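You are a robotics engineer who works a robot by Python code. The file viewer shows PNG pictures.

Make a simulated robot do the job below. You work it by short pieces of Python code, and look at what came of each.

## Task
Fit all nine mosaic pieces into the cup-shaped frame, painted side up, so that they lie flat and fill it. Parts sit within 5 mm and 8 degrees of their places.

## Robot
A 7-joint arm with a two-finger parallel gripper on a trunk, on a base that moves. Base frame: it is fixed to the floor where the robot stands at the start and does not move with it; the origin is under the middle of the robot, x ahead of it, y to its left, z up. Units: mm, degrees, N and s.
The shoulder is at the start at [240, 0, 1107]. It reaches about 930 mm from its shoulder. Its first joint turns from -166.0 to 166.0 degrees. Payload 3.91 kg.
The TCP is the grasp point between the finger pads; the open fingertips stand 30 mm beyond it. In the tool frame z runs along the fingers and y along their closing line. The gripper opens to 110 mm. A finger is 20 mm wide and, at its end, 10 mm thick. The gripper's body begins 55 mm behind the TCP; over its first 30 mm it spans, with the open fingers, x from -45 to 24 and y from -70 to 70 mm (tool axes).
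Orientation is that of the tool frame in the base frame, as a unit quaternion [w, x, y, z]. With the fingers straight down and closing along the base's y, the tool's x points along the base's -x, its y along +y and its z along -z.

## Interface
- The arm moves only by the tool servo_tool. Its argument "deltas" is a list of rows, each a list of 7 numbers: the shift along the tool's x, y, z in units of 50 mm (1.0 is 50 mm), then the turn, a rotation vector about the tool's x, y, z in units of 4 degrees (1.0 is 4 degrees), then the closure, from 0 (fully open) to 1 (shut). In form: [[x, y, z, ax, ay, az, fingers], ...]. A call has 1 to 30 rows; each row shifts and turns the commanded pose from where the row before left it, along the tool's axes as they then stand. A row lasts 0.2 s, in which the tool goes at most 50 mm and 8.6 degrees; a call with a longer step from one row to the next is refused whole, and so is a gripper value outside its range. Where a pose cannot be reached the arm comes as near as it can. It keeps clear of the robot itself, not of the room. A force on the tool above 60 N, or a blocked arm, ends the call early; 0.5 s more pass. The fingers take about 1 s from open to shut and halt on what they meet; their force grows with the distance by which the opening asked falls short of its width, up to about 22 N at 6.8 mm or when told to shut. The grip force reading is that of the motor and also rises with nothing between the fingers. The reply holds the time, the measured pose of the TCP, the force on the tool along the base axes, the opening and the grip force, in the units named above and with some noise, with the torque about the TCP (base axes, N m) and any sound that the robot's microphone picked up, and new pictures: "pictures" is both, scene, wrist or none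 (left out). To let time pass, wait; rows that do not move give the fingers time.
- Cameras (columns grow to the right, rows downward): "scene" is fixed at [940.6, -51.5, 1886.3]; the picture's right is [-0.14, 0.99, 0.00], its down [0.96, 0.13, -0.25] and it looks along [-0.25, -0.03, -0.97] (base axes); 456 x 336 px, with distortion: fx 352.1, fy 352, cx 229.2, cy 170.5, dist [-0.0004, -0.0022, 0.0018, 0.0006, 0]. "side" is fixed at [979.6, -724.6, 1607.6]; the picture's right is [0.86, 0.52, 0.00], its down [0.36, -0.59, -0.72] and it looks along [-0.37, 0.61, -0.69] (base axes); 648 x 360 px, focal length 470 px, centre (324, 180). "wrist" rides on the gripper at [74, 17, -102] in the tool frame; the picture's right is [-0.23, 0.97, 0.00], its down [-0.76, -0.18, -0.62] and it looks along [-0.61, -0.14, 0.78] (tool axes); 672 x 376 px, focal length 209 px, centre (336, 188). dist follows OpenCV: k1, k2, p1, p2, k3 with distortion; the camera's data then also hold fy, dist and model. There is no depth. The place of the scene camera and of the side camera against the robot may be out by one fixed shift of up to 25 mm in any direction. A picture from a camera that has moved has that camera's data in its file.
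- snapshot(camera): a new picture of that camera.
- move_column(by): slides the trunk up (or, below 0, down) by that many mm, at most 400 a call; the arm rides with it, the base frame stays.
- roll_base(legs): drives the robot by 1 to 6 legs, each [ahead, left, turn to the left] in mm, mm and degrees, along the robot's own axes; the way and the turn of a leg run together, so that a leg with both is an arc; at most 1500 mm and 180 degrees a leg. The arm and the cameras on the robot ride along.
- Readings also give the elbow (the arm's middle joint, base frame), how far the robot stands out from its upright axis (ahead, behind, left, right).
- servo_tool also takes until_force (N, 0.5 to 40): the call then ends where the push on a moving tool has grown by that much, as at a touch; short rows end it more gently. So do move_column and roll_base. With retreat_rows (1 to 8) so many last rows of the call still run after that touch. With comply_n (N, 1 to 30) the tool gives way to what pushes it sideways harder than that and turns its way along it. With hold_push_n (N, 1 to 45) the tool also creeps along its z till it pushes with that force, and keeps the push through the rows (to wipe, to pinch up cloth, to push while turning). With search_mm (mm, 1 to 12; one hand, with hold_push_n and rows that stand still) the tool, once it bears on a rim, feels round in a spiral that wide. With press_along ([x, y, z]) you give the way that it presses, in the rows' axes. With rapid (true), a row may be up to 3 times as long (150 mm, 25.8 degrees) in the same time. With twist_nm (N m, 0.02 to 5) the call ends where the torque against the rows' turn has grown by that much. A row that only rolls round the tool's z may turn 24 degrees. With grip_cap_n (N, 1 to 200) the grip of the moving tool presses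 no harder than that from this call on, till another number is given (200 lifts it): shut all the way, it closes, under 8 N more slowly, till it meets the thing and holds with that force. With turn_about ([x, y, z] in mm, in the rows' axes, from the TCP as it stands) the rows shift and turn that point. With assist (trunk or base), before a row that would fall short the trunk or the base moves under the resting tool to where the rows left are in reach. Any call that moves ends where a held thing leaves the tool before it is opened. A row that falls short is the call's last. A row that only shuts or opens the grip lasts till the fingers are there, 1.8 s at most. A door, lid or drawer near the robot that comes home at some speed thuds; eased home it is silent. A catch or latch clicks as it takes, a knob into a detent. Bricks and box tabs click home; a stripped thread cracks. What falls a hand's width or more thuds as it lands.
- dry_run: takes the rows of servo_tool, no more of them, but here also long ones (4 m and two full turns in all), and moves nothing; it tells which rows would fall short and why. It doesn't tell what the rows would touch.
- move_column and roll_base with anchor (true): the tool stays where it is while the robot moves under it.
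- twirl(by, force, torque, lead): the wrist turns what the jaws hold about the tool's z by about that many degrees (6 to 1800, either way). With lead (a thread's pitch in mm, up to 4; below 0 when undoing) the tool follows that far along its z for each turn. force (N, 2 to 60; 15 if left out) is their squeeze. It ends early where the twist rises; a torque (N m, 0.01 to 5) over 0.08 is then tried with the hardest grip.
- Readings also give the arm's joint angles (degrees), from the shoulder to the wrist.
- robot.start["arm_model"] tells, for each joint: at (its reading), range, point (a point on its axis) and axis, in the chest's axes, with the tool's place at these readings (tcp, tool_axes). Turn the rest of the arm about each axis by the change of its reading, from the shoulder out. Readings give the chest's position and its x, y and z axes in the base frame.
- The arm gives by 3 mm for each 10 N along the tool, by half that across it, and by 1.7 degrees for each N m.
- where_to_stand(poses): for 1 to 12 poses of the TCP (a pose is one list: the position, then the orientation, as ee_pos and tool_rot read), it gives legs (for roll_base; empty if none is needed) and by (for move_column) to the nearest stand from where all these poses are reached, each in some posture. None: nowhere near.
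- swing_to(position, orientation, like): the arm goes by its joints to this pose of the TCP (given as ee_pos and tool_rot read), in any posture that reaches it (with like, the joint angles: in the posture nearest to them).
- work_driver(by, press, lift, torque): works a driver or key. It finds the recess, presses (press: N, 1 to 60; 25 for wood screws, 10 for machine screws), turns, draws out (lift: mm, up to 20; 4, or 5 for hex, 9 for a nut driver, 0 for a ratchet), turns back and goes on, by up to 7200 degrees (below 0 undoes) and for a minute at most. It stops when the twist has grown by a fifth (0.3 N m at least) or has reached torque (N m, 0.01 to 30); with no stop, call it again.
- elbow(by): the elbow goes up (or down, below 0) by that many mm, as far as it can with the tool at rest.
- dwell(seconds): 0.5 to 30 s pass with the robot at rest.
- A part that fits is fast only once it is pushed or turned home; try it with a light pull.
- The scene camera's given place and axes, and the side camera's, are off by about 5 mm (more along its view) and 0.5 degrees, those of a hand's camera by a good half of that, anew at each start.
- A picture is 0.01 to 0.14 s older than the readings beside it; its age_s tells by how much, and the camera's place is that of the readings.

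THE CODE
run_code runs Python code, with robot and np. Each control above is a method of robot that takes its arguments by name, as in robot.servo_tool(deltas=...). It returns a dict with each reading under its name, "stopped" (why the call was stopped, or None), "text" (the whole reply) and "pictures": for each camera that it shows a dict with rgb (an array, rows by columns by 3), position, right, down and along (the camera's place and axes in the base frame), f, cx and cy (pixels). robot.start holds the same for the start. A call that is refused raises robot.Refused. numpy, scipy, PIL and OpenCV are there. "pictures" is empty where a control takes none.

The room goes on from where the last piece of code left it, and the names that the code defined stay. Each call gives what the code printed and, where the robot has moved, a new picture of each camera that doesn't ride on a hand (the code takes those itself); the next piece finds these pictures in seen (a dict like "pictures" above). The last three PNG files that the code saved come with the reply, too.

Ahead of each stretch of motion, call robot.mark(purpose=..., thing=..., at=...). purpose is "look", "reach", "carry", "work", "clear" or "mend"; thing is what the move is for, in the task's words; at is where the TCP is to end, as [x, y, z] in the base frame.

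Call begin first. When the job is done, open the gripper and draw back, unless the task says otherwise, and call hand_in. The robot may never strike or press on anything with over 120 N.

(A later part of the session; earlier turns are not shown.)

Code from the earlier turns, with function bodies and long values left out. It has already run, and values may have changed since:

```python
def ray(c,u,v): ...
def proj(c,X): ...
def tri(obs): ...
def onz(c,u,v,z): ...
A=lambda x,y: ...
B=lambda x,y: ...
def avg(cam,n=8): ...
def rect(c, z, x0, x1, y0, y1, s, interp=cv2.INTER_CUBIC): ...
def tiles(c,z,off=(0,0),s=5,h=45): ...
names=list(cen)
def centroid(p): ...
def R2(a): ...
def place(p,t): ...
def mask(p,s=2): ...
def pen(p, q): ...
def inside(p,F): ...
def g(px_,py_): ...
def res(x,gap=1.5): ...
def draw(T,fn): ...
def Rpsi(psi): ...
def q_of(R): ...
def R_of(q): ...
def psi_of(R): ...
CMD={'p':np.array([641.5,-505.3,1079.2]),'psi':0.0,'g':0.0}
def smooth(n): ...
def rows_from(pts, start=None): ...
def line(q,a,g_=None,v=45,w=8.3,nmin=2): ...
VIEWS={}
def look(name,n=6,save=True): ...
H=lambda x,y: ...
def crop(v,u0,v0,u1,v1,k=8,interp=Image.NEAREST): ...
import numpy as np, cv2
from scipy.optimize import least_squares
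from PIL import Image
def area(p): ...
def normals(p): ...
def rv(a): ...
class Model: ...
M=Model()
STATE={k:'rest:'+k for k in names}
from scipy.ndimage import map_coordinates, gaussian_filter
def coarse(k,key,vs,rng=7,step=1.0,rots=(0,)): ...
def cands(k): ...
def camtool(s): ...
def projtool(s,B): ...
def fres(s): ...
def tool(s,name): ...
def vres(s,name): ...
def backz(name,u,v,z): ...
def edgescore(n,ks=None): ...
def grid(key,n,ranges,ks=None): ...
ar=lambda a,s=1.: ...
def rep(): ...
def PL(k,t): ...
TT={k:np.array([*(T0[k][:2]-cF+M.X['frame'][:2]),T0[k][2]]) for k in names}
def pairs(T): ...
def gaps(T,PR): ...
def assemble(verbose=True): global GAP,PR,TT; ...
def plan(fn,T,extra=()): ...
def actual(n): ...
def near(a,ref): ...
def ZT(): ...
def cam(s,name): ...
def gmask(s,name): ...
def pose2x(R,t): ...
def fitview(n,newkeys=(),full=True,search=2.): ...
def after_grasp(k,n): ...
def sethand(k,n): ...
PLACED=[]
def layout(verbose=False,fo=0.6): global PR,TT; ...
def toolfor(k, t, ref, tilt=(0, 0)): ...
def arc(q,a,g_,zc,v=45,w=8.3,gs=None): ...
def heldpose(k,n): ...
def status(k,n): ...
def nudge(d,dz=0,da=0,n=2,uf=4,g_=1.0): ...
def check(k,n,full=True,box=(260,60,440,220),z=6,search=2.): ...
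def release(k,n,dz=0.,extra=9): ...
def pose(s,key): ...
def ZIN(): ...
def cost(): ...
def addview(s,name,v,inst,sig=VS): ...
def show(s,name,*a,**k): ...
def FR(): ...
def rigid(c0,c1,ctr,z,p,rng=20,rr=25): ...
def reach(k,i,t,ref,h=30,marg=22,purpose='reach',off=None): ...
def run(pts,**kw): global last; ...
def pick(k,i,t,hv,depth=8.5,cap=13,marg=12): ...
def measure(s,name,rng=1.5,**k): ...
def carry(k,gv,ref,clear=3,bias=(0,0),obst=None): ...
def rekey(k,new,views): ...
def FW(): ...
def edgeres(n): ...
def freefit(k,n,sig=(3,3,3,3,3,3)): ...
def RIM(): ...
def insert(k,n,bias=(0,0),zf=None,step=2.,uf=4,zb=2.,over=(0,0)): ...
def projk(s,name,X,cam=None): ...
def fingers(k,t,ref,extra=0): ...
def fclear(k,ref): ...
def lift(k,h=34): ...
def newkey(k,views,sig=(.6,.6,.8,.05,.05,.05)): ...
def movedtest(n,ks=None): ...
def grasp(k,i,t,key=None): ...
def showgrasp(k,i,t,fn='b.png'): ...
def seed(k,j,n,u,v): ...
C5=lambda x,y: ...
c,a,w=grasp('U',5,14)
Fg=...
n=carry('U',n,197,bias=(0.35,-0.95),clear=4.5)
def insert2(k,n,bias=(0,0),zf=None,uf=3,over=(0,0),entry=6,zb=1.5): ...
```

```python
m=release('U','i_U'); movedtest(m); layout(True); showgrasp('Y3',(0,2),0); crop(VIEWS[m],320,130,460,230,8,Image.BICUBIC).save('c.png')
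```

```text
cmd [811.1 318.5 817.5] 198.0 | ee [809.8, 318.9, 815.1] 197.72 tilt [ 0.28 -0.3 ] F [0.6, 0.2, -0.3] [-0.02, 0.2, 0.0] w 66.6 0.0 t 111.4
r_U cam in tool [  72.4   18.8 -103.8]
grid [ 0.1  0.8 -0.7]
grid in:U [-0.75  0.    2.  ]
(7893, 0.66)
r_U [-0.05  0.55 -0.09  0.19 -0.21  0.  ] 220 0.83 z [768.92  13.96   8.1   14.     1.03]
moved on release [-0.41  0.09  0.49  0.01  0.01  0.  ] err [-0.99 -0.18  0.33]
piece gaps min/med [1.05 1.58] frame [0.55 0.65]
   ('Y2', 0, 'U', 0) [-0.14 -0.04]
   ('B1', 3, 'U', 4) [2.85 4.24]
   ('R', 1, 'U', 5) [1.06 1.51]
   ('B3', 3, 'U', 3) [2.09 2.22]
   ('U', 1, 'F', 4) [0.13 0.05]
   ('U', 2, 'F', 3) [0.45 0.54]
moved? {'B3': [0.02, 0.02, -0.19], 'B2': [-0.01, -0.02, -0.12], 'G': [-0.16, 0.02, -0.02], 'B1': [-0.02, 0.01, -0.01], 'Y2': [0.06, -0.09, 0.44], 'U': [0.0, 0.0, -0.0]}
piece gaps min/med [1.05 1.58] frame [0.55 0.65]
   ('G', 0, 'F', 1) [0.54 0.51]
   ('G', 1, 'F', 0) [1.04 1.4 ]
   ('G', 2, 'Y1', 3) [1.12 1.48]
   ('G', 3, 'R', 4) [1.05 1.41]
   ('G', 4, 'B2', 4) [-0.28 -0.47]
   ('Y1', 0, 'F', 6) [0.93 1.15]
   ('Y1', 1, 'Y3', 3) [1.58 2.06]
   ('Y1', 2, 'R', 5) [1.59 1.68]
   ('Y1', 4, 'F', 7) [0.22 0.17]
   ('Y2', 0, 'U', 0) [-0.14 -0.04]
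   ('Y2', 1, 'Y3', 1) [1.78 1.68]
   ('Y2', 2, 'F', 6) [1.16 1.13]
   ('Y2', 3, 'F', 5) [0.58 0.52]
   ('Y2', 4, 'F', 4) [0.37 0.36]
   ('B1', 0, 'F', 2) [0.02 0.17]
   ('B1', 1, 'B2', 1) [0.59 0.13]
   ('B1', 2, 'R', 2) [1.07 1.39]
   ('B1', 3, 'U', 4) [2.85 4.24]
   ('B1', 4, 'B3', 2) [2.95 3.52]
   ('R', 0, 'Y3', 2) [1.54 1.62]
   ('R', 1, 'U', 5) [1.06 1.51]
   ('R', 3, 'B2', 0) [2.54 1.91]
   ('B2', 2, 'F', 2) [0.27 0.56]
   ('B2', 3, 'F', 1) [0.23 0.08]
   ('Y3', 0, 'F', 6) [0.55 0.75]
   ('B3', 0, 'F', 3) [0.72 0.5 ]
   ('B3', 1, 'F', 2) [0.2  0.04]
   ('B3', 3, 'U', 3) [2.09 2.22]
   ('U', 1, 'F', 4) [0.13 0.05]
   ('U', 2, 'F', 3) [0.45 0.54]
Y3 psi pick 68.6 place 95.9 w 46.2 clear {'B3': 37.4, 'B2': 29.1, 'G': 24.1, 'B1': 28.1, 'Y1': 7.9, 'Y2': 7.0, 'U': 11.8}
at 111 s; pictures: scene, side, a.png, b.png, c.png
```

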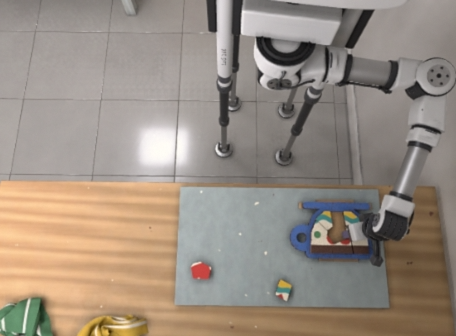

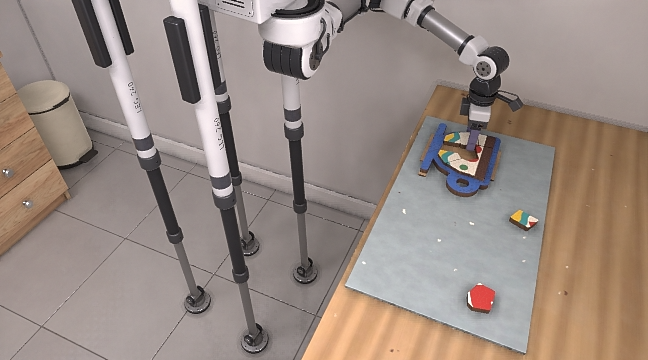

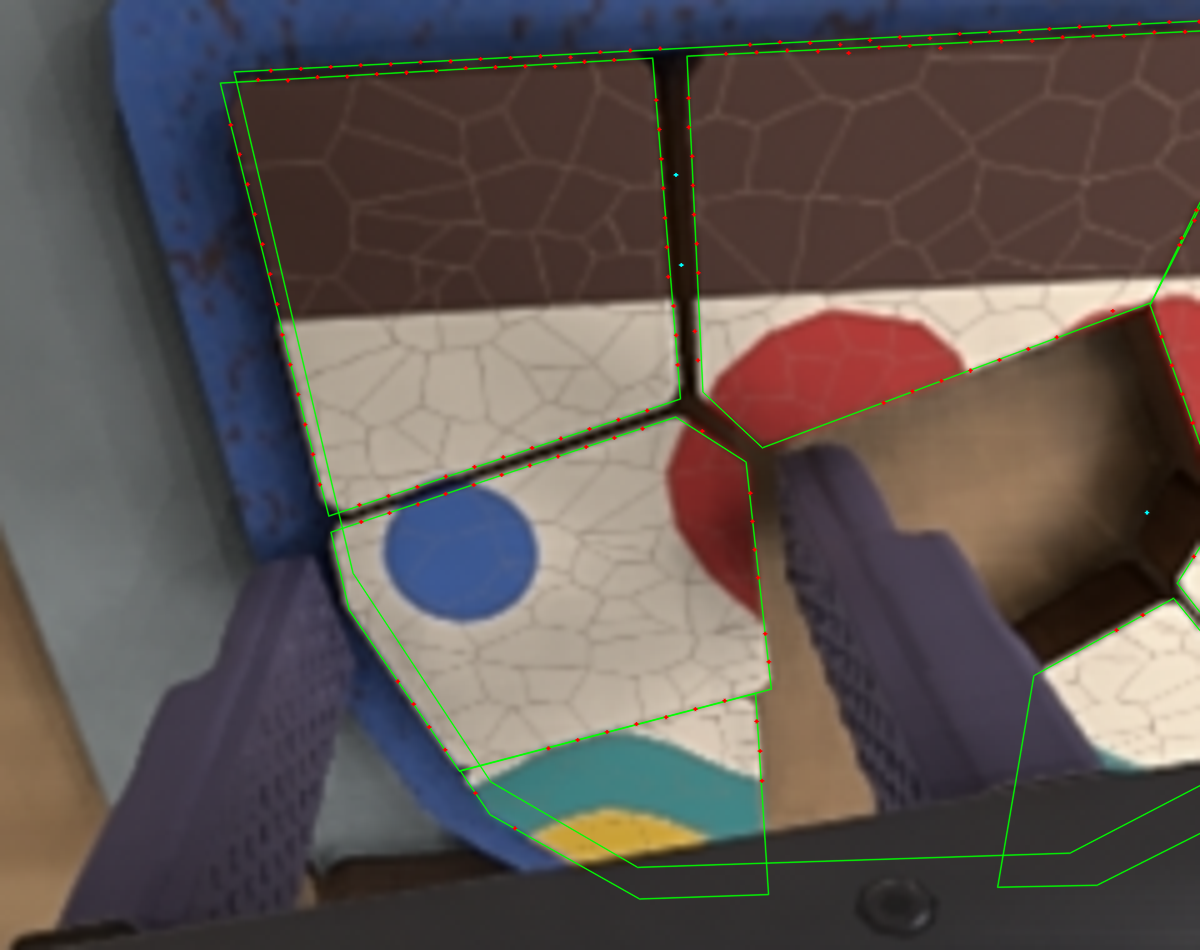

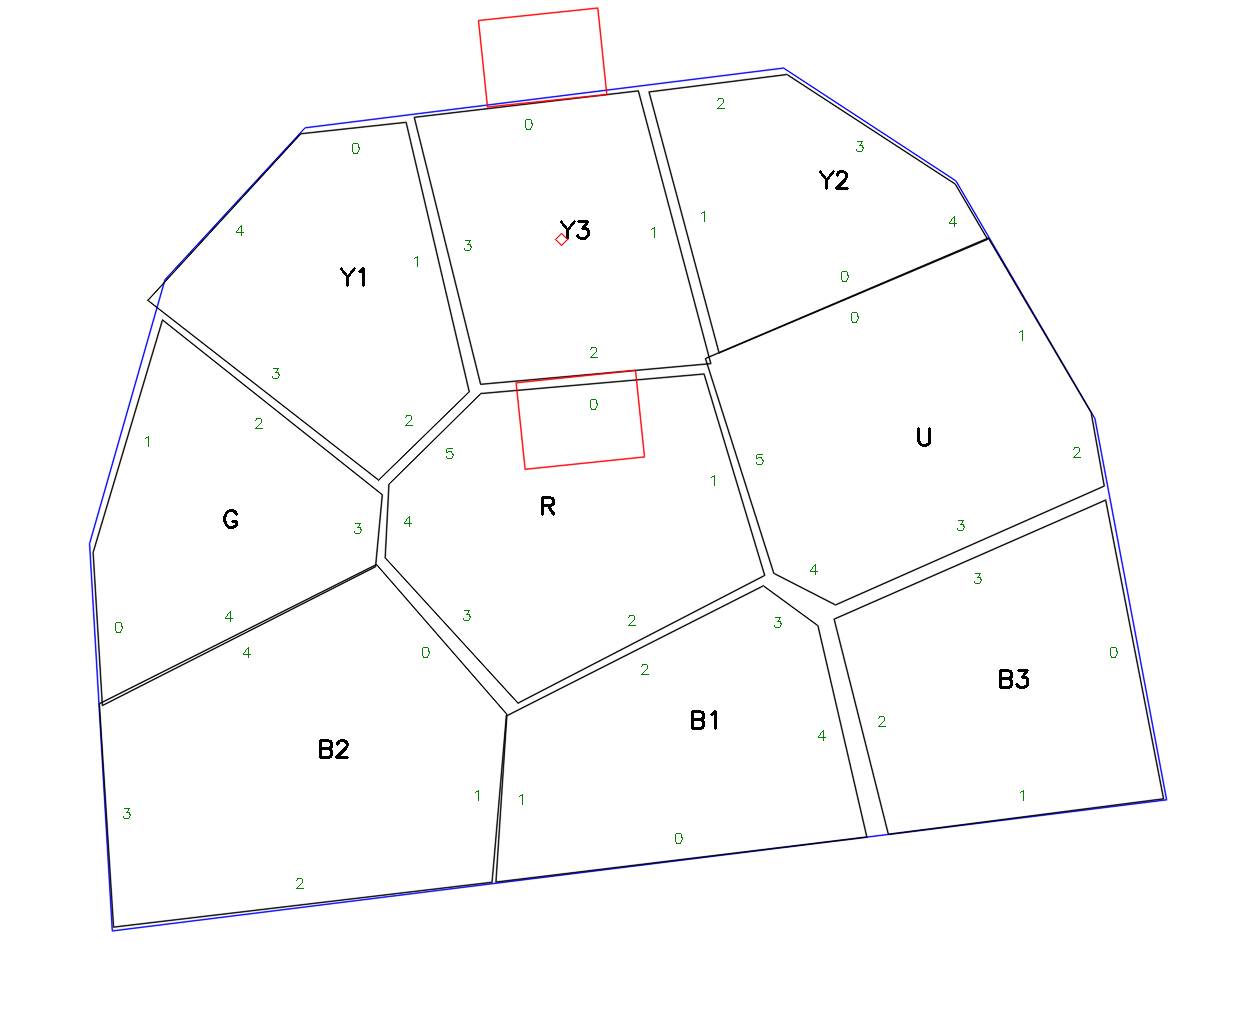

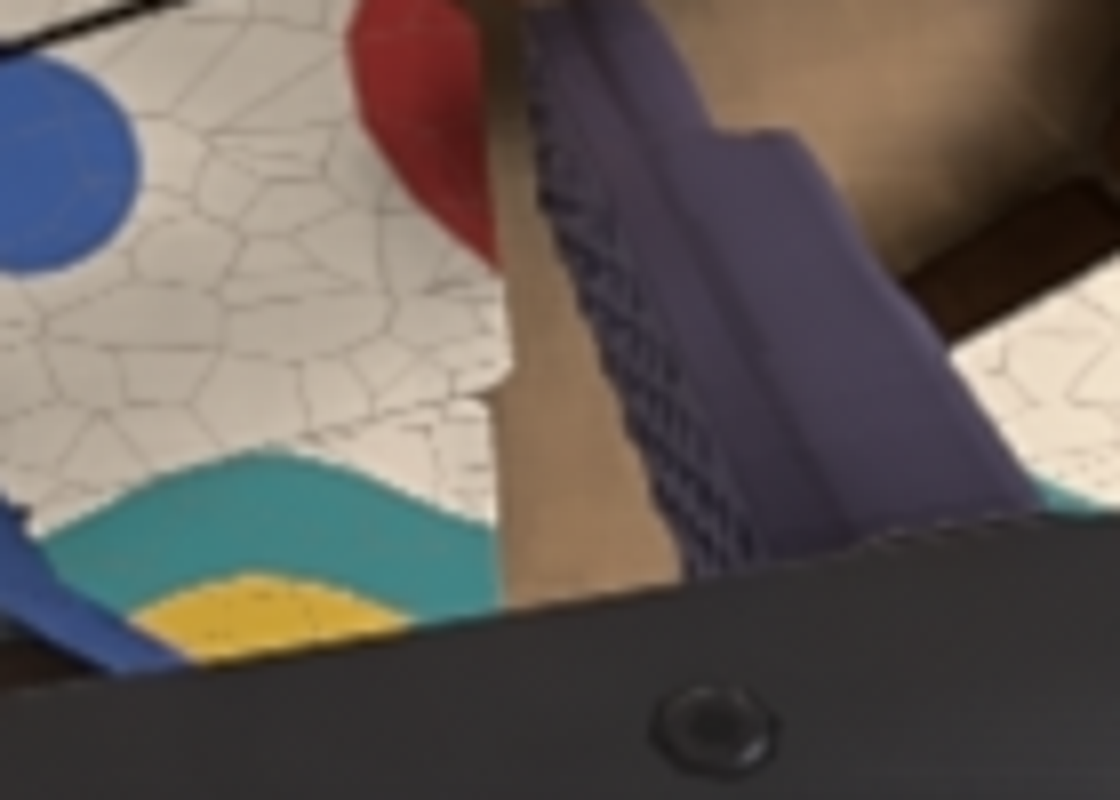

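```python
OFF=np.array([1.2,1.0,0.0])
n=reach('Y3',(0,2),0,249,marg=20); fitview(n,search=3); M.show(n,'b.png',(270,60,400,180),9,mask=False,pts=False)
```

```text
cmd [1008.   114.3  842.9] 248.6 | ee [1006.7, 114.3, 841.5] 248.65 tilt [ 0.48 -0.09] F [-0.1, -0.2, -0.3]  w 66.6 0.1 t 114.3
[-56.5, 92.7, 100.9, 91.1, 87.6, 78.6, -102.6] [691.4, 279.5, 1115.8]
h_Y3 cam in tool [  71.8   15.8 -103.7]
grid [0.5 0.5 0. ]
(8059, 0.67)
h_Y3 [ 0.83 -0.13 -0.05  0.04  0.09 -0.1 ] 166 0.7 z [768.91  13.96   8.08  13.98   1.07]
at 114 s; pictures: scene, side, b.png
```

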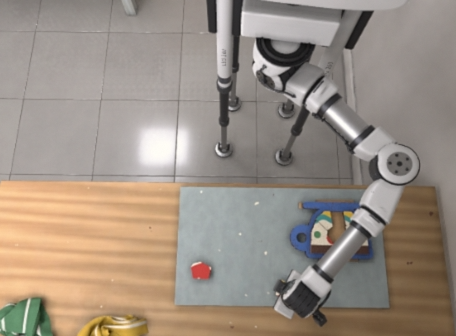

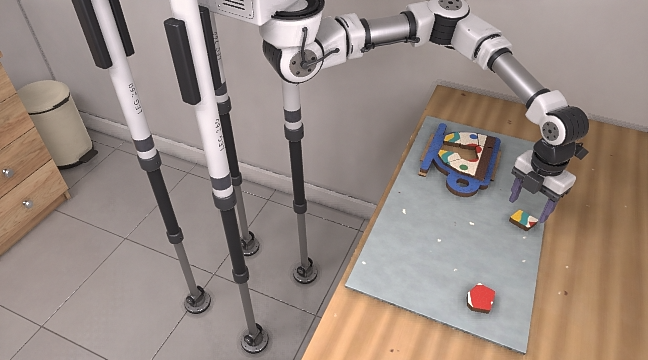

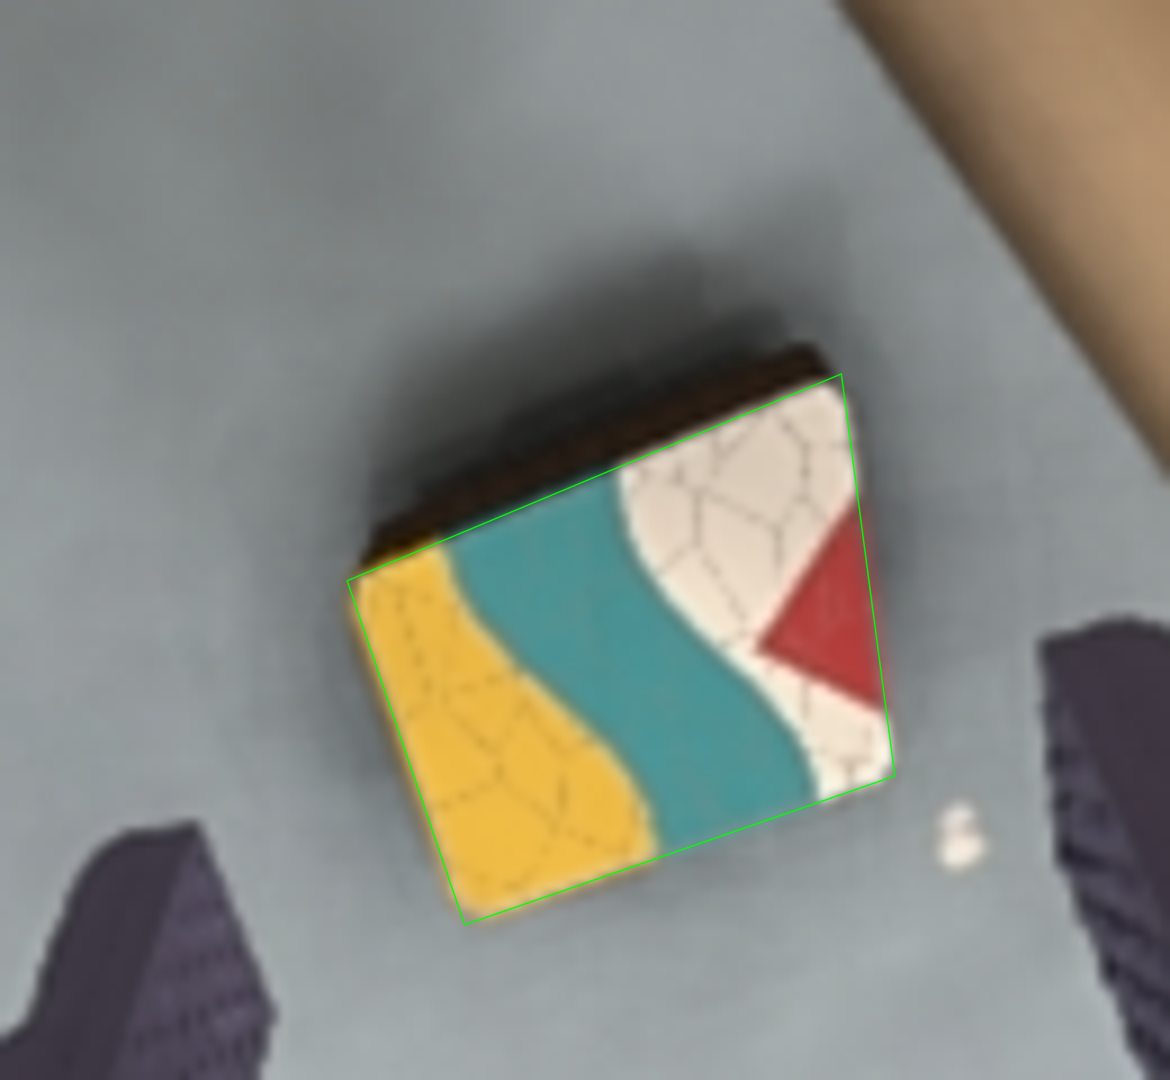

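```python
def cham(p,c=1.4):
    out=[]
    for i in range(len(p)):
        a,b,d=p[i-1],p[i],p[(i+1)%len(p)]; out+=[b+(a-b)/np.linalg.norm(a-b)*c,b+(d-b)/np.linalg.norm(d-b)*c]
    return np.array(out)
def layout(verbose=False,fo=0.95):
    global TT,PR
    for k in PLACED: TT[k]=M.X[STATE[k]][:3].copy()
    PR=[p for p in pairs(TT) if p[:4]!=('Y2',4,'F',5)]; isF=np.array([p[2]=='F' for p in PR]); fr=[k for k in names if k not in PLACED]
    act=np.array([p[0] in fr or p[2] in fr for p in PR]); x0=np.concatenate([TT[k] for k in fr])
    def TTx(x): T=dict(TT); T.update({k:x[3*i:3*i+3] for i,k in enumerate(fr)}); return T
    tip=lambda T:pen(cham(PL('Y3',T['Y3'])),cham(PL('U',T['U'])))
    f=lambda x:np.exp(-(np.r_[(gaps(TTx(x),PR)+fo*isF[:,None])[act].ravel(),tip(TTx(x))+.3]-1.2)/.4/2)
    s=least_squares(f,x0); TT=TTx(s.x); G=gaps(TT,PR)
    print('piece gaps min/med',np.round([G[act&~isF].min(),np.median(G[act&~isF])],2),'tip',round(tip(TT),2))
    if verbose:
        for p,g_ in zip(PR,G):
            if verbose is True or verbose in(p[0],p[2]): print('  ',p[:4],np.round(g_,2))
def clearances(k,x): print('clear',{j:round(float(pen(cham(PL(k,x[:3])),cham(PL(j,TT[j])))),2) for j in PLACED if pen(PL(k,x[:3]),PL(j,TT[j]))<6})
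g_=pick('Y3',(0,2),0,'h_Y3',depth=8.3); n=lift('Y3'); OFF=np.array([1.3,0.6,1.2]); n=carry('Y3',n,276,bias=(0.5,-0.2),clear=4); clearances('Y3',heldpose('Y3',n)); movedtest(n)
```

```text
actual [1005.3  112.9  843. ] 248.44 [ 0.42 -0.  ] off [ 2.7   1.38 -0.16] grasp [1006.8  113.3] 248.6 46.3
cmd [1009.5  114.7  806.4] 248.8 | ee [1008.5, 114.9, 806.2] 248.56 tilt [ 0.48 -0.09] F [-0.7, -0.4, -0.1] [-0.03, 0.09, 0.09] w 45.3 12.7 t 117.0
g_Y3 cam in tool [  71.1   16.5 -102.1]
grid [1.5 1.5 0.7]
grid rest:Y3:g_Y3 [ 2.25 -0.75  0.  ]
(8172, 0.66)
g_Y3 [ 1.04  1.25 -0.01  0.02  0.08 -0.03] 113 0.71 z [768.91  13.95   8.08  13.98   1.07]
moved by grasp [ 2.04 -0.51 -0.25 -0.03  0.12  0.01] in hand [  0.73   1.37 111.36 -23.37  -0.42  -0.03] depth 6.63
actual [1007.66  113.91  806.2 ] 248.38 [ 0.39 -0.01] off [1.82 0.81 0.18]
true depth 8.59
cmd [1009.5  114.7  840.4] 248.8 | ee [1007.7, 115.1, 840.4] 248.56 tilt [ 0.48 -0.09] F [0.1, 0.3, 0.6]  w 45.3 13.0 t 118.3
l_Y3 cam in tool [  72.8   17.2 -102.5]
grid [ 1.5  0.1 -0.7]
l_Y3 [-0.03  0.28 -2.26 -0.06  0.08 -0.09] 167 0.89 z [768.91  13.95   8.08  13.98   1.07]
hand drift [ 0.09  0.28  0.11 -0.24 -0.07  0.21]
piece gaps min/med [1.05 1.57] tip 0.96
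   ('Y1', 1, 'Y3', 3) [1.36 1.71]
   ('Y2', 1, 'Y3', 1) [2.16 1.98]
   ('R', 0, 'Y3', 2) [1.69 1.56]
   ('Y3', 0, 'F', 6) [0.31 0.66]
cmd [774.8 259.1 834.8] 275.9 | ee [772.4, 260.1, 831.8] 275.59 tilt [ 0.42 -0.38] F [-0.1, -0.2, 0.2]  w 45.3 13.0 t 120.7
[-99.5, 96.3, 104.8, 122.5, 92.4, 73.7, -118.0] [436.8, 360.5, 1138.8]
p_Y3 cam in tool [  73.1   17.  -101.7]
grid [-0.6 -0.6  1.4]
(8497, 0.67)
p_Y3 [-0.36 -0.92  1.07  0.11 -0.01  0.08] 158 0.77 z [768.98  13.95   8.07  13.97   1.09]
held [773.89 257.72  27.07 809.03  -0.52  -0.04] above seat 16.94 err [-0.79 -0.34  0.11] hand drift [ 0.02  0.13  0.03 -0.12  0.04 -0.15]
   ('Y1', 1, 'Y3', 3) [1.08 1.51] *
   ('Y2', 1, 'Y3', 1) [2.34 2.23] *
   ('R', 0, 'Y3', 2) [2.21 2.14] 
   ('Y3', 0, 'F', 6) [-0.23  0.07] *
actual [772.17 258.44 832.5 ] 275.69 [ 0.4 -0.3] off [2.59 0.68 2.28]
clear {'Y1': 1.04, 'Y2': 2.22, 'U': 1.5}
moved? {'B3': [0.06, -0.14, 0.04], 'B2': [-0.01, 0.12, 0.13], 'B1': [-0.01, 0.1, 0.08], 'Y2': [-0.09, 0.24, -0.41], 'U': [0.06, -0.1, -0.12]}
at 121 s; pictures: scene, side, a.png
```

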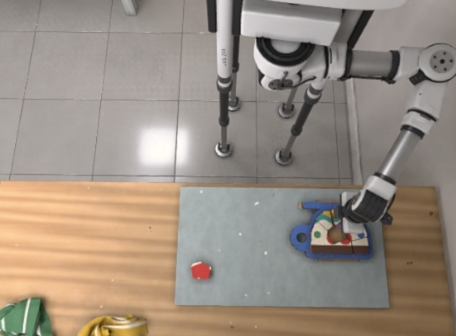

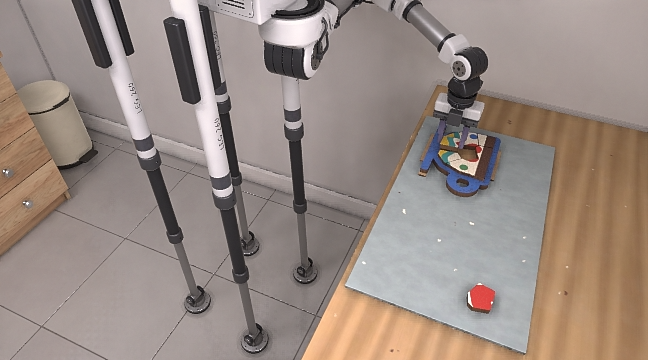

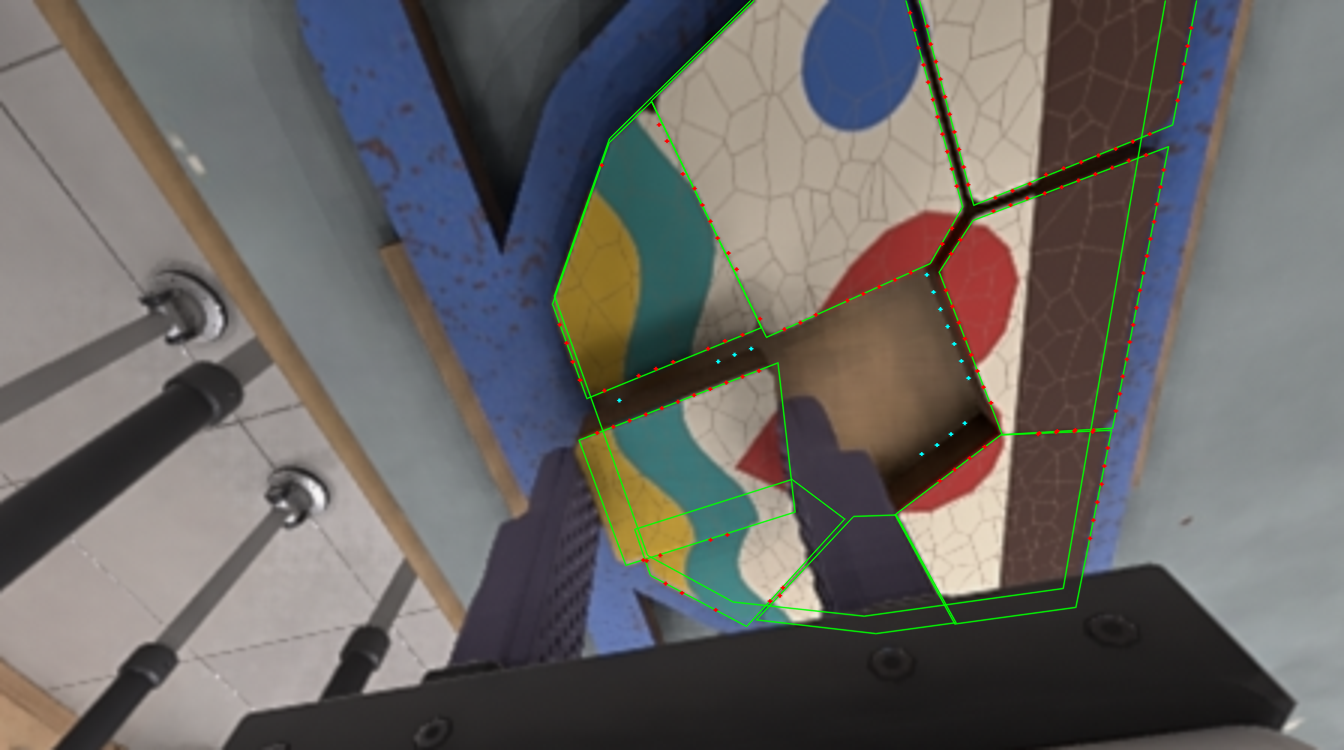

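```python
def photo(k,ref,n,apply=False):
    # align the painted face of k in view n to its look in view ref
    p=M.X['s:'+k]; g1=np.mgrid[-45:45:.7,-45:45:.7].reshape(2,-1).T; nn=normals(p); g1=g1[((g1@nn.T-(p*nn).sum(1)).max(1))<-1.8]; X=np.c_[g1,np.zeros(len(g1))]
    def uv(v):
        cam=M.cam(v); R,t=M.pose(M.views[v]['inst'][k]); return M.proj(v,X@R.T+t,cam)
    def okm(v,u):
        gm=M.gmask(v); q=np.round(u).astype(int); ins=(q[:,0]>2)&(q[:,0]<669)&(q[:,1]>2)&(q[:,1]<373); q=np.clip(q,0,[671,375]); return ins&(gm[q[:,1],q[:,0]]==0)
    ok=okm(ref,uv(ref))&okm(n,uv(n)); X=X[ok]
    def prep(v): im=np.log(gaussian_filter(M.views[v]['raw'],(.7,.7,0))+15); return im
    A,B=prep(ref),prep(n); samp=lambda im,u:np.stack([map_coordinates(im[...,c],[u[:,1],u[:,0]],order=1) for c in range(3)],-1)
    a=samp(A,uv(ref)); key=M.views[n]['inst'][k]; x0=M.X[key].copy()
    Bs=np.c_[np.ones(len(X)),X[:,0]/30,X[:,1]/30,(X[:,0]/30)**2,(X[:,1]/30)**2,X[:,0]*X[:,1]/900,(X[:,0]/30)**3,(X[:,1]/30)**3]
    def f(d):
        M.X[key]=x0+np.r_[d,0,0,0]; b=samp(B,uv(n)); r=[]
        for c in range(3): D=np.c_[Bs,a[:,c]]; r.append(b[:,c]-D@np.linalg.lstsq(D,b[:,c],rcond=None)[0])
        return np.concatenate(r)
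    s=least_squares(f,np.zeros(3),diff_step=None,x_scale=1,loss='soft_l1',f_scale=.05,jac=lambda d:np.stack([(f(d+e*.05)-f(d-e*.05))/.1 for e in np.eye(3)],-1))
    M.X[key]=x0+(np.r_[s.x,0,0,0] if apply else 0); print('photo',k,ref,n,np.round(s.x,2),len(X),'rms',round(float(np.sqrt(np.mean(s.fun**2))),3)); return s.x
for v_ in('g_Y3','l_Y3','p_Y3'): photo('Y3','h_Y3',v_)
photo('Y3','h_Y3','p_Y3',True); x=status('Y3','p_Y3'); clearances('Y3',x)
```

```text
photo Y3 h_Y3 g_Y3 [-0.56  0.28 -0.31] 2885 rms 0.03
photo Y3 h_Y3 l_Y3 [ 0.06 -1.49 -0.31] 2863 rms 0.032
photo Y3 h_Y3 p_Y3 [ 0.06 -1.46 -0.19] 2863 rms 0.029
photo Y3 h_Y3 p_Y3 [ 0.06 -1.46 -0.19] 2863 rms 0.029
held [772.45 257.51  26.89 809.02  -0.52  -0.04] above seat 16.93 err [-2.24 -0.55 -0.08] hand drift [ 0.09 -1.33 -0.16 -0.12  0.04 -0.15]
   ('Y1', 1, 'Y3', 3) [1.28 1.59] *
   ('Y2', 1, 'Y3', 1) [2.25 2.02] *
   ('R', 0, 'Y3', 2) [3.71 3.54] 
   ('Y3', 0, 'F', 6) [-1.75 -1.35] *
actual [772.17 258.44 832.5 ] 275.69 [ 0.4 -0.3] off [2.59 0.68 2.28]
clear {'Y1': 1.26, 'Y2': 2.0, 'U': 2.44}
at 121 s; pictures: none, as the robot has not moved
```

```python
def lockhand(k):
    key=STATE[k]; M.prior[key]=(M.X[key].copy(),np.array([.1,.1,.2,.15,.3,.3]))
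lockhand('Y3')
def step(k,n,bias,zs,uf=3):
    x=heldpose(k,n); da=(TT[k][2]-x[2]+180)%360-180; p,ps,tl=actual(n)
    d=TT[k][:2]-(p[:2]+R2(da)@(x[:2]-p[:2]))+bias; p0=CMD['p'].copy(); a=CMD['psi']+da; print('shift',np.round(d,2),round(da,2))
    pts=[(p0+np.r_[d,z],a,1.0) for z in zs]; pts+=[pts[-1]]*3
    return run(pts,until_force=uf)
r=step('Y3','p_Y3',(0.1,-0.1),[-.3,-1,-2.2,-3.4,-4.6,-6,-7.5]); x=check('Y3','q_Y3',box=(230,40,470,230),z=5); photo('Y3','h_Y3','q_Y3'); clearances('Y3',x); movedtest('q_Y3')
```

```text
shift [2.33 0.45] 0.08
cmd [777.1 259.6 827.3] 276.0 | ee [776.8, 259.5, 825.4] 275.59 tilt [ 0.34 -0.31] F [0.7, -0.9, -0.4] [-0.2, -0.16, -0.07] w 45.3 12.9 t 123.2
q_Y3 cam in tool [  74.3   15.2 -101.1]
grid [0.1 0.1 0.7]
(8665, 0.67)
q_Y3 [ 0.06 -0.25  0.72  0.07 -0.03  0.12] 168 0.6 z [768.96  13.95   8.07  13.97   1.09]
held [775.4  258.51  26.93 801.62  -0.7    0.04] above seat 9.54 err [ 0.72  0.45 -0.04] hand drift [ 0.    0.    0.11 -0.04 -0.06 -0.19]
   ('Y1', 1, 'Y3', 3) [1.34 1.68] *
   ('Y2', 1, 'Y3', 1) [2.19 2.01] *
   ('R', 0, 'Y3', 2) [0.78 0.64] 
   ('Y3', 0, 'F', 6) [1.19 1.56] *
actual [775.14 259.44 825.14] 275.62 [ 0.36 -0.29] off [1.95 0.13 2.15]
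photo Y3 h_Y3 q_Y3 [-0.17  0.13 -0.06] 2894 rms 0.027
clear {'Y1': 1.32, 'Y2': 2.0, 'U': 0.42}
moved? {'B3': [0.03, -0.11, -0.02], 'B2': [-0.06, 0.1, 0.02], 'B1': [0.01, 0.06, 0.07], 'Y2': [-0.01, 0.05, -0.14], 'U': [0.02, -0.02, -0.06]}
at 123 s; pictures: scene, side, a.png
```

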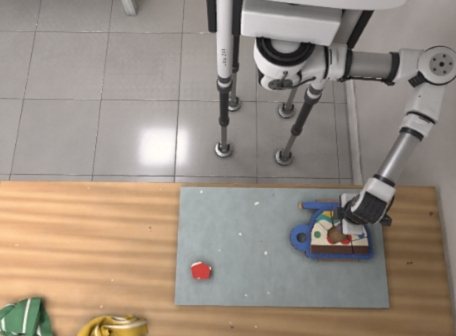

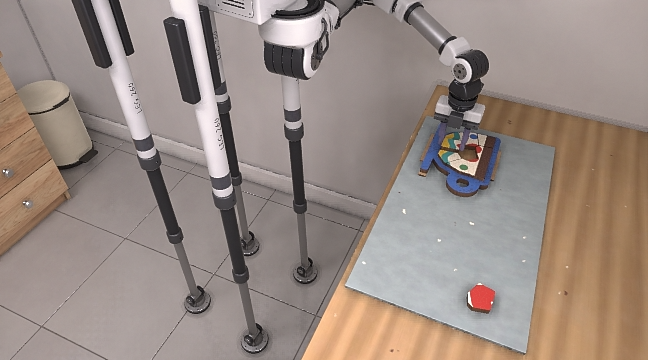

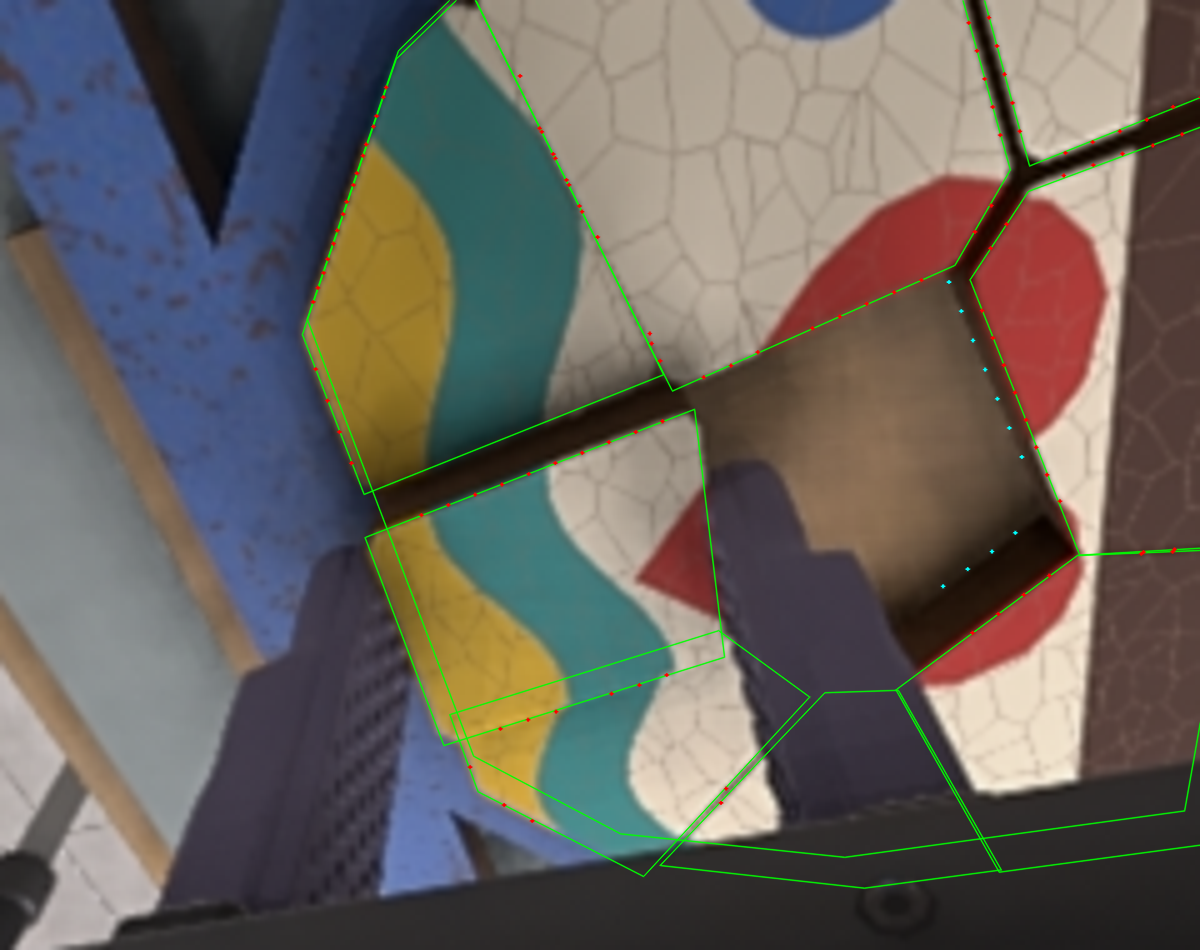

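```python
r=insert2('Y3','q_Y3',bias=(0.72,0.4),over=(-0.3,0),entry=4.8); x=check('Y3','i_Y3',box=(230,40,470,230),z=5); photo('Y3','h_Y3','i_Y3'); clearances('Y3',x); movedtest('i_Y3')
```

```text
shift [-0.   -0.05] [-1.02 -0.45] 0.04 -9.3
cmd [776.1 259.1 818. ] 276.0 | ee [775.3, 258.9, 814.2] 275.59 tilt [ 0.34 -0.31] F [0.0, -0.2, -0.3] [-0.23, -0.16, -0.06] w 45.3 12.9 t 125.6
i_Y3 cam in tool [  72.8   17.3 -103.2]
grid [-0.6  1.5  0. ]
(8862, 0.67)
i_Y3 [-1.12  1.22 -0.2  -0.01 -0.2   0.1 ] 197 0.72 z [768.98  13.95   8.07  13.97   1.1 ]
held [775.1  258.01  26.89 791.74  -0.72  -0.12] above seat -0.36 err [ 0.42 -0.06 -0.08] hand drift [ 0.    0.    0.12 -0.03 -0.01 -0.18]
   ('Y1', 1, 'Y3', 3) [0.99 1.27] *
   ('Y2', 1, 'Y3', 1) [2.58 2.4 ] *
   ('R', 0, 'Y3', 2) [1.15 0.99] 
   ('Y3', 0, 'F', 6) [0.75 1.13] *
actual [774.79 258.95 815.25] 275.57 [ 0.47 -0.32] off [1.28 0.17 2.73]
photo Y3 h_Y3 i_Y3 [-0.18  0.15 -0.02] 2893 rms 0.027
clear {'Y1': 0.96, 'Y2': 2.38, 'U': 1.06}
moved? {'B3': [-0.03, -0.1, 0.15], 'B2': [-0.06, 0.11, 0.02], 'B1': [0.0, 0.05, 0.04], 'Y1': [0.2, 0.0, -0.12], 'Y2': [0.01, -0.01, 0.01], 'U': [0.05, 0.02, -0.06]}
at 126 s; pictures: scene, side, a.png
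```

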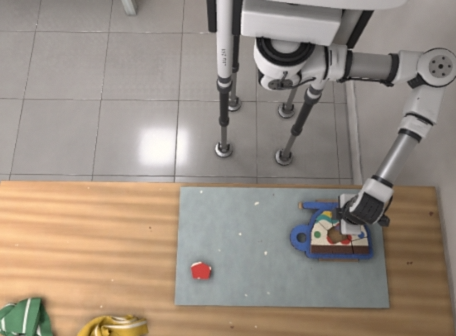

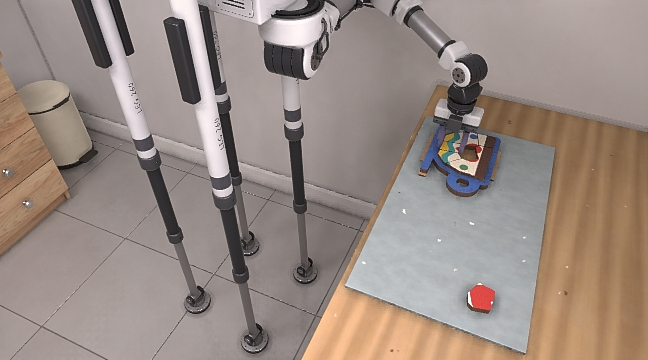

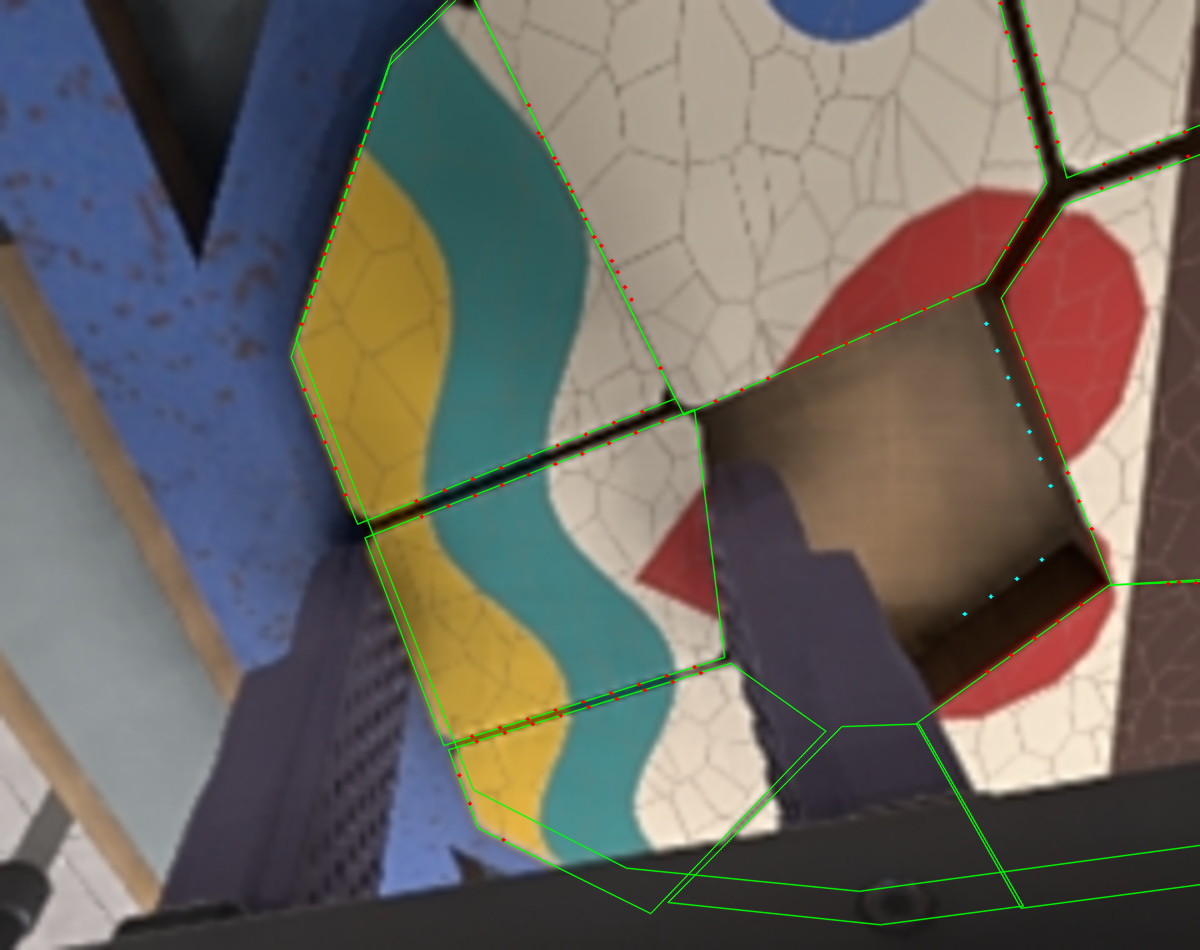

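```python
r=nudge((-0.75,-0.1),dz=0.3,uf=3); x=check('Y3','j_Y3',box=(230,40,470,230),z=5,full=False)
m=release('Y3','j_Y3'); photo('Y3','h_Y3',m); movedtest(m); layout('R'); cands('R')
```

```text
cmd [775.3 259.  818.3] 276.0 | ee [774.6, 259.8, 815.4] 275.59 tilt [ 0.34 -0.31] F [0.4, -0.6, -0.2] [0.57, 0.08, -0.11] w 45.3 13.1 t 126.8
mean force [0.57, 0.08, -0.11]
j_Y3 cam in tool [  73.5   17.3 -103.6]
grid [-1.3 -0.6  0. ]
j_Y3 [-1.17 -0.57 -0.72 -0.04 -0.06  0.06] 203 0.73 z [768.98  13.95   8.07  13.97   1.1 ]
held [774.24 257.75  26.98 792.95  -0.62   0.03] above seat 0.85 err [-0.44 -0.31  0.01] hand drift [ 0.08  0.01  0.17  0.11 -0.11 -0.08]
   ('Y1', 1, 'Y3', 3) [0.91 1.25] *
   ('Y2', 1, 'Y3', 1) [2.57 2.45] *
   ('R', 0, 'Y3', 2) [2.01 1.9 ] 
   ('Y3', 0, 'F', 6) [-0.11  0.22] *
actual [773.93 258.77 816.33] 275.62 [ 0.43 -0.31] off [1.39 0.26 1.96]
cmd [775.3 259.  818.3] 276.0 | ee [774.6, 259.8, 815.4] 275.59 tilt [ 0.34 -0.31] F [-0.2, -0.5, 0.9] [0.25, -0.08, -0.11] w 54.7 0.1 t 127.6
r_Y3 cam in tool [  73.5   17.3 -103.6]
grid [-0.6 -0.6 -1.4]
grid in:Y3 [0.75 0.75 0.  ]
(9266, 0.68)
r_Y3 [-1.14 -0.34 -0.85 -0.09 -0.12  0.  ] 201 0.62 z [769.01  13.95   8.07  13.97   1.1 ]
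moved on release [ 0.22  0.47 -0.09 -0.04  0.03  0.01] err [-0.22  0.15 -0.08]
piece gaps min/med [0.99 1.46] tip 1.16
   ('Y1', 1, 'Y3', 3) [1.32 1.61]
   ('Y2', 1, 'Y3', 1) [2.22 2.19]
   ('R', 0, 'Y3', 2) [2.03 1.75]
   ('Y3', 0, 'F', 6) [0.01 0.37]
photo Y3 h_Y3 r_Y3 [ 0.08  0.21 -0.06] 2969 rms 0.023
moved? {'B3': [-0.0, -0.05, -0.01], 'B2': [-0.0, 0.06, 0.14], 'B1': [-0.01, 0.04, 0.01], 'Y1': [0.12, 0.01, -0.01], 'Y2': [0.01, -0.01, 0.0], 'U': [0.02, 0.02, -0.08], 'Y3': [-0.0, -0.0, 0.0]}
piece gaps min/med [0.99 1.46] tip 1.16
   ('G', 3, 'R', 4) [0.99 1.35]
   ('Y1', 2, 'R', 5) [1.5 1.6]
   ('B1', 2, 'R', 2) [1.09 1.42]
   ('R', 0, 'Y3', 2) [2.03 1.75]
   ('R', 1, 'U', 5) [1.   1.31]
   ('R', 3, 'B2', 0) [2.52 1.88]
  R edge1 L=35 vertex4 at 14.0 centroid at 17.5 width 59.7 wedge 20 psi_pick 173 psi_place 13 edge normal placed 103
  R edge2 L=46 vertex0 at 28.1 centroid at 24.6 width 48.7 wedge 17 psi_pick 94 psi_place 114 edge normal placed 24
  R edge3 L=33 vertex1 at 19.6 centroid at 16.1 width 59.9 wedge 26 psi_pick 19 psi_place 39 edge normal placed 309
at 128 s; pictures: scene, side, a.png
```

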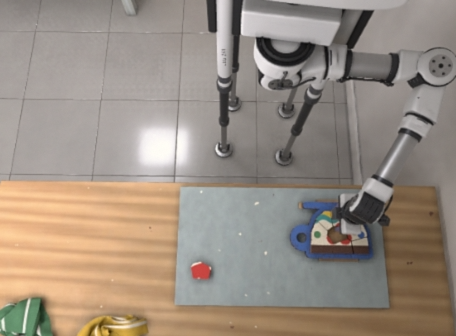

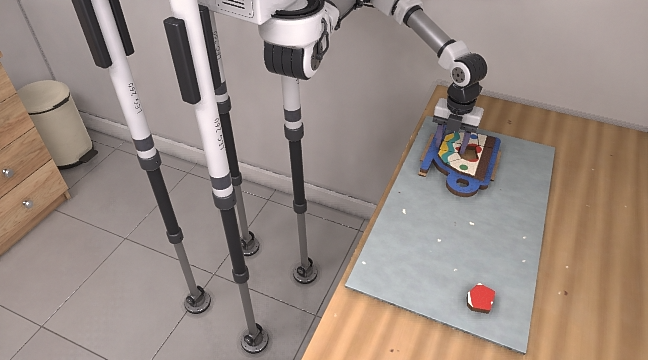

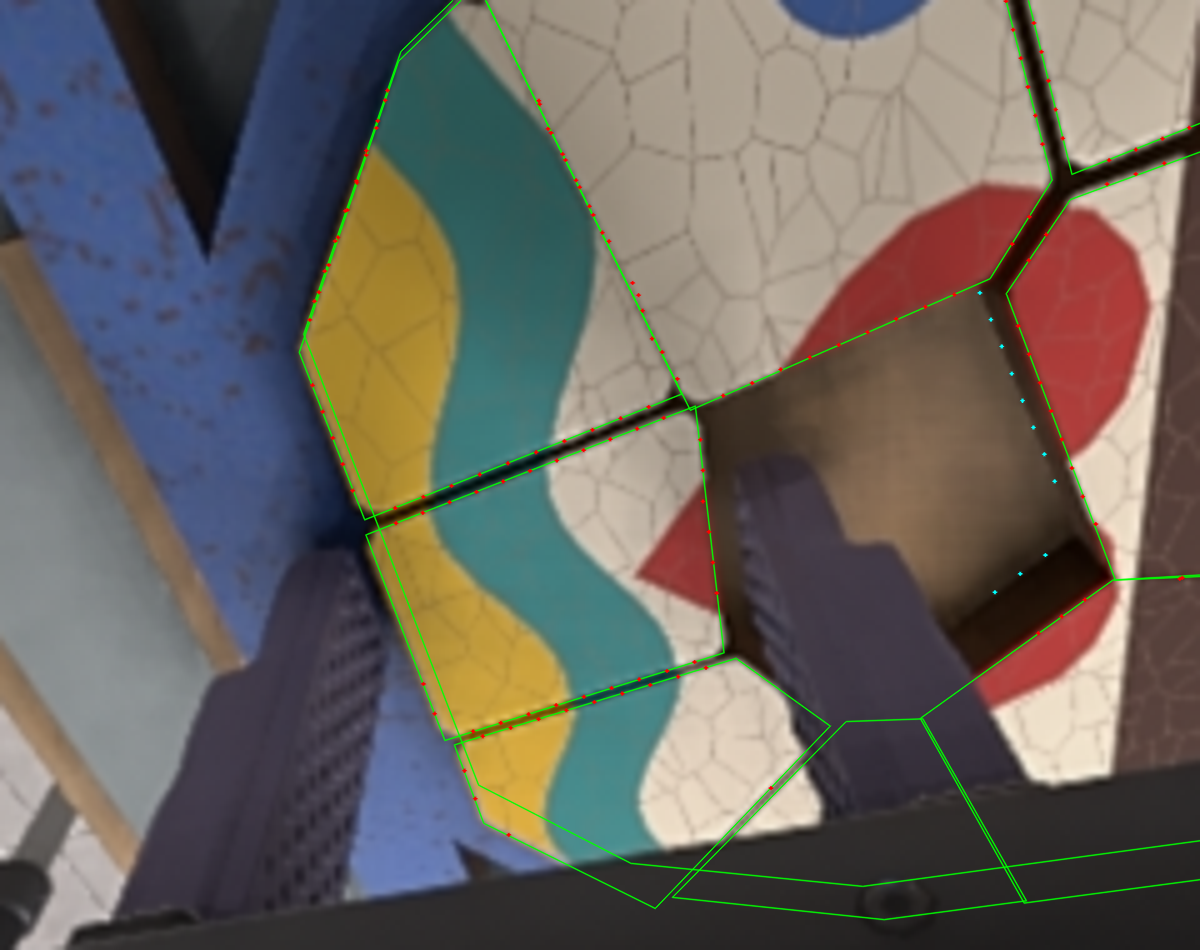

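```python
c,a,w=grasp('R',2,26); print(c,a,w)
print(robot.dry_run(deltas=rows_from([(CMD['p']+[0,0,30],CMD['psi'],0),(np.r_[c,845],274,0),(np.r_[c,806],274,0),(np.r_[c,840],274,0),([822,259,835],298,0),([822,259,822],298,0)]))['text'])
OFF=np.array([1.6,1.0,-0.3])
n=reach('R',2,26,274,marg=22); fitview(n,search=3); M.show(n,'b.png',(250,50,420,190),7,mask=False)
```

```text
[ 985.39562133 -140.29103284] 94.04019196192783 48.67021816605899
every row is in reach
cmd [ 987.  -139.3  842.7] 274.0 | ee [986.5, -137.3, 844.7] 274.3 tilt [ 0.57 -0.06] F [1.3, 0.0, -0.2]  w 70.6 0.0 t 131.3
[-31.7, 91.2, 99.4, 94.3, 89.8, 80.3, -156.7] [788.1, 159.5, 1106.6]
h_R cam in tool [  73.5   15.9 -101.9]
grid [ 0.5 -1.6 -1.4]
(9300, 0.68)
h_R [ 0.23 -0.81 -0.41 -0.07 -0.14  0.01] 34 0.41 z [769.02  13.95   8.07  13.97   1.1 ]
at 131 s; pictures: scene, side, b.png
```

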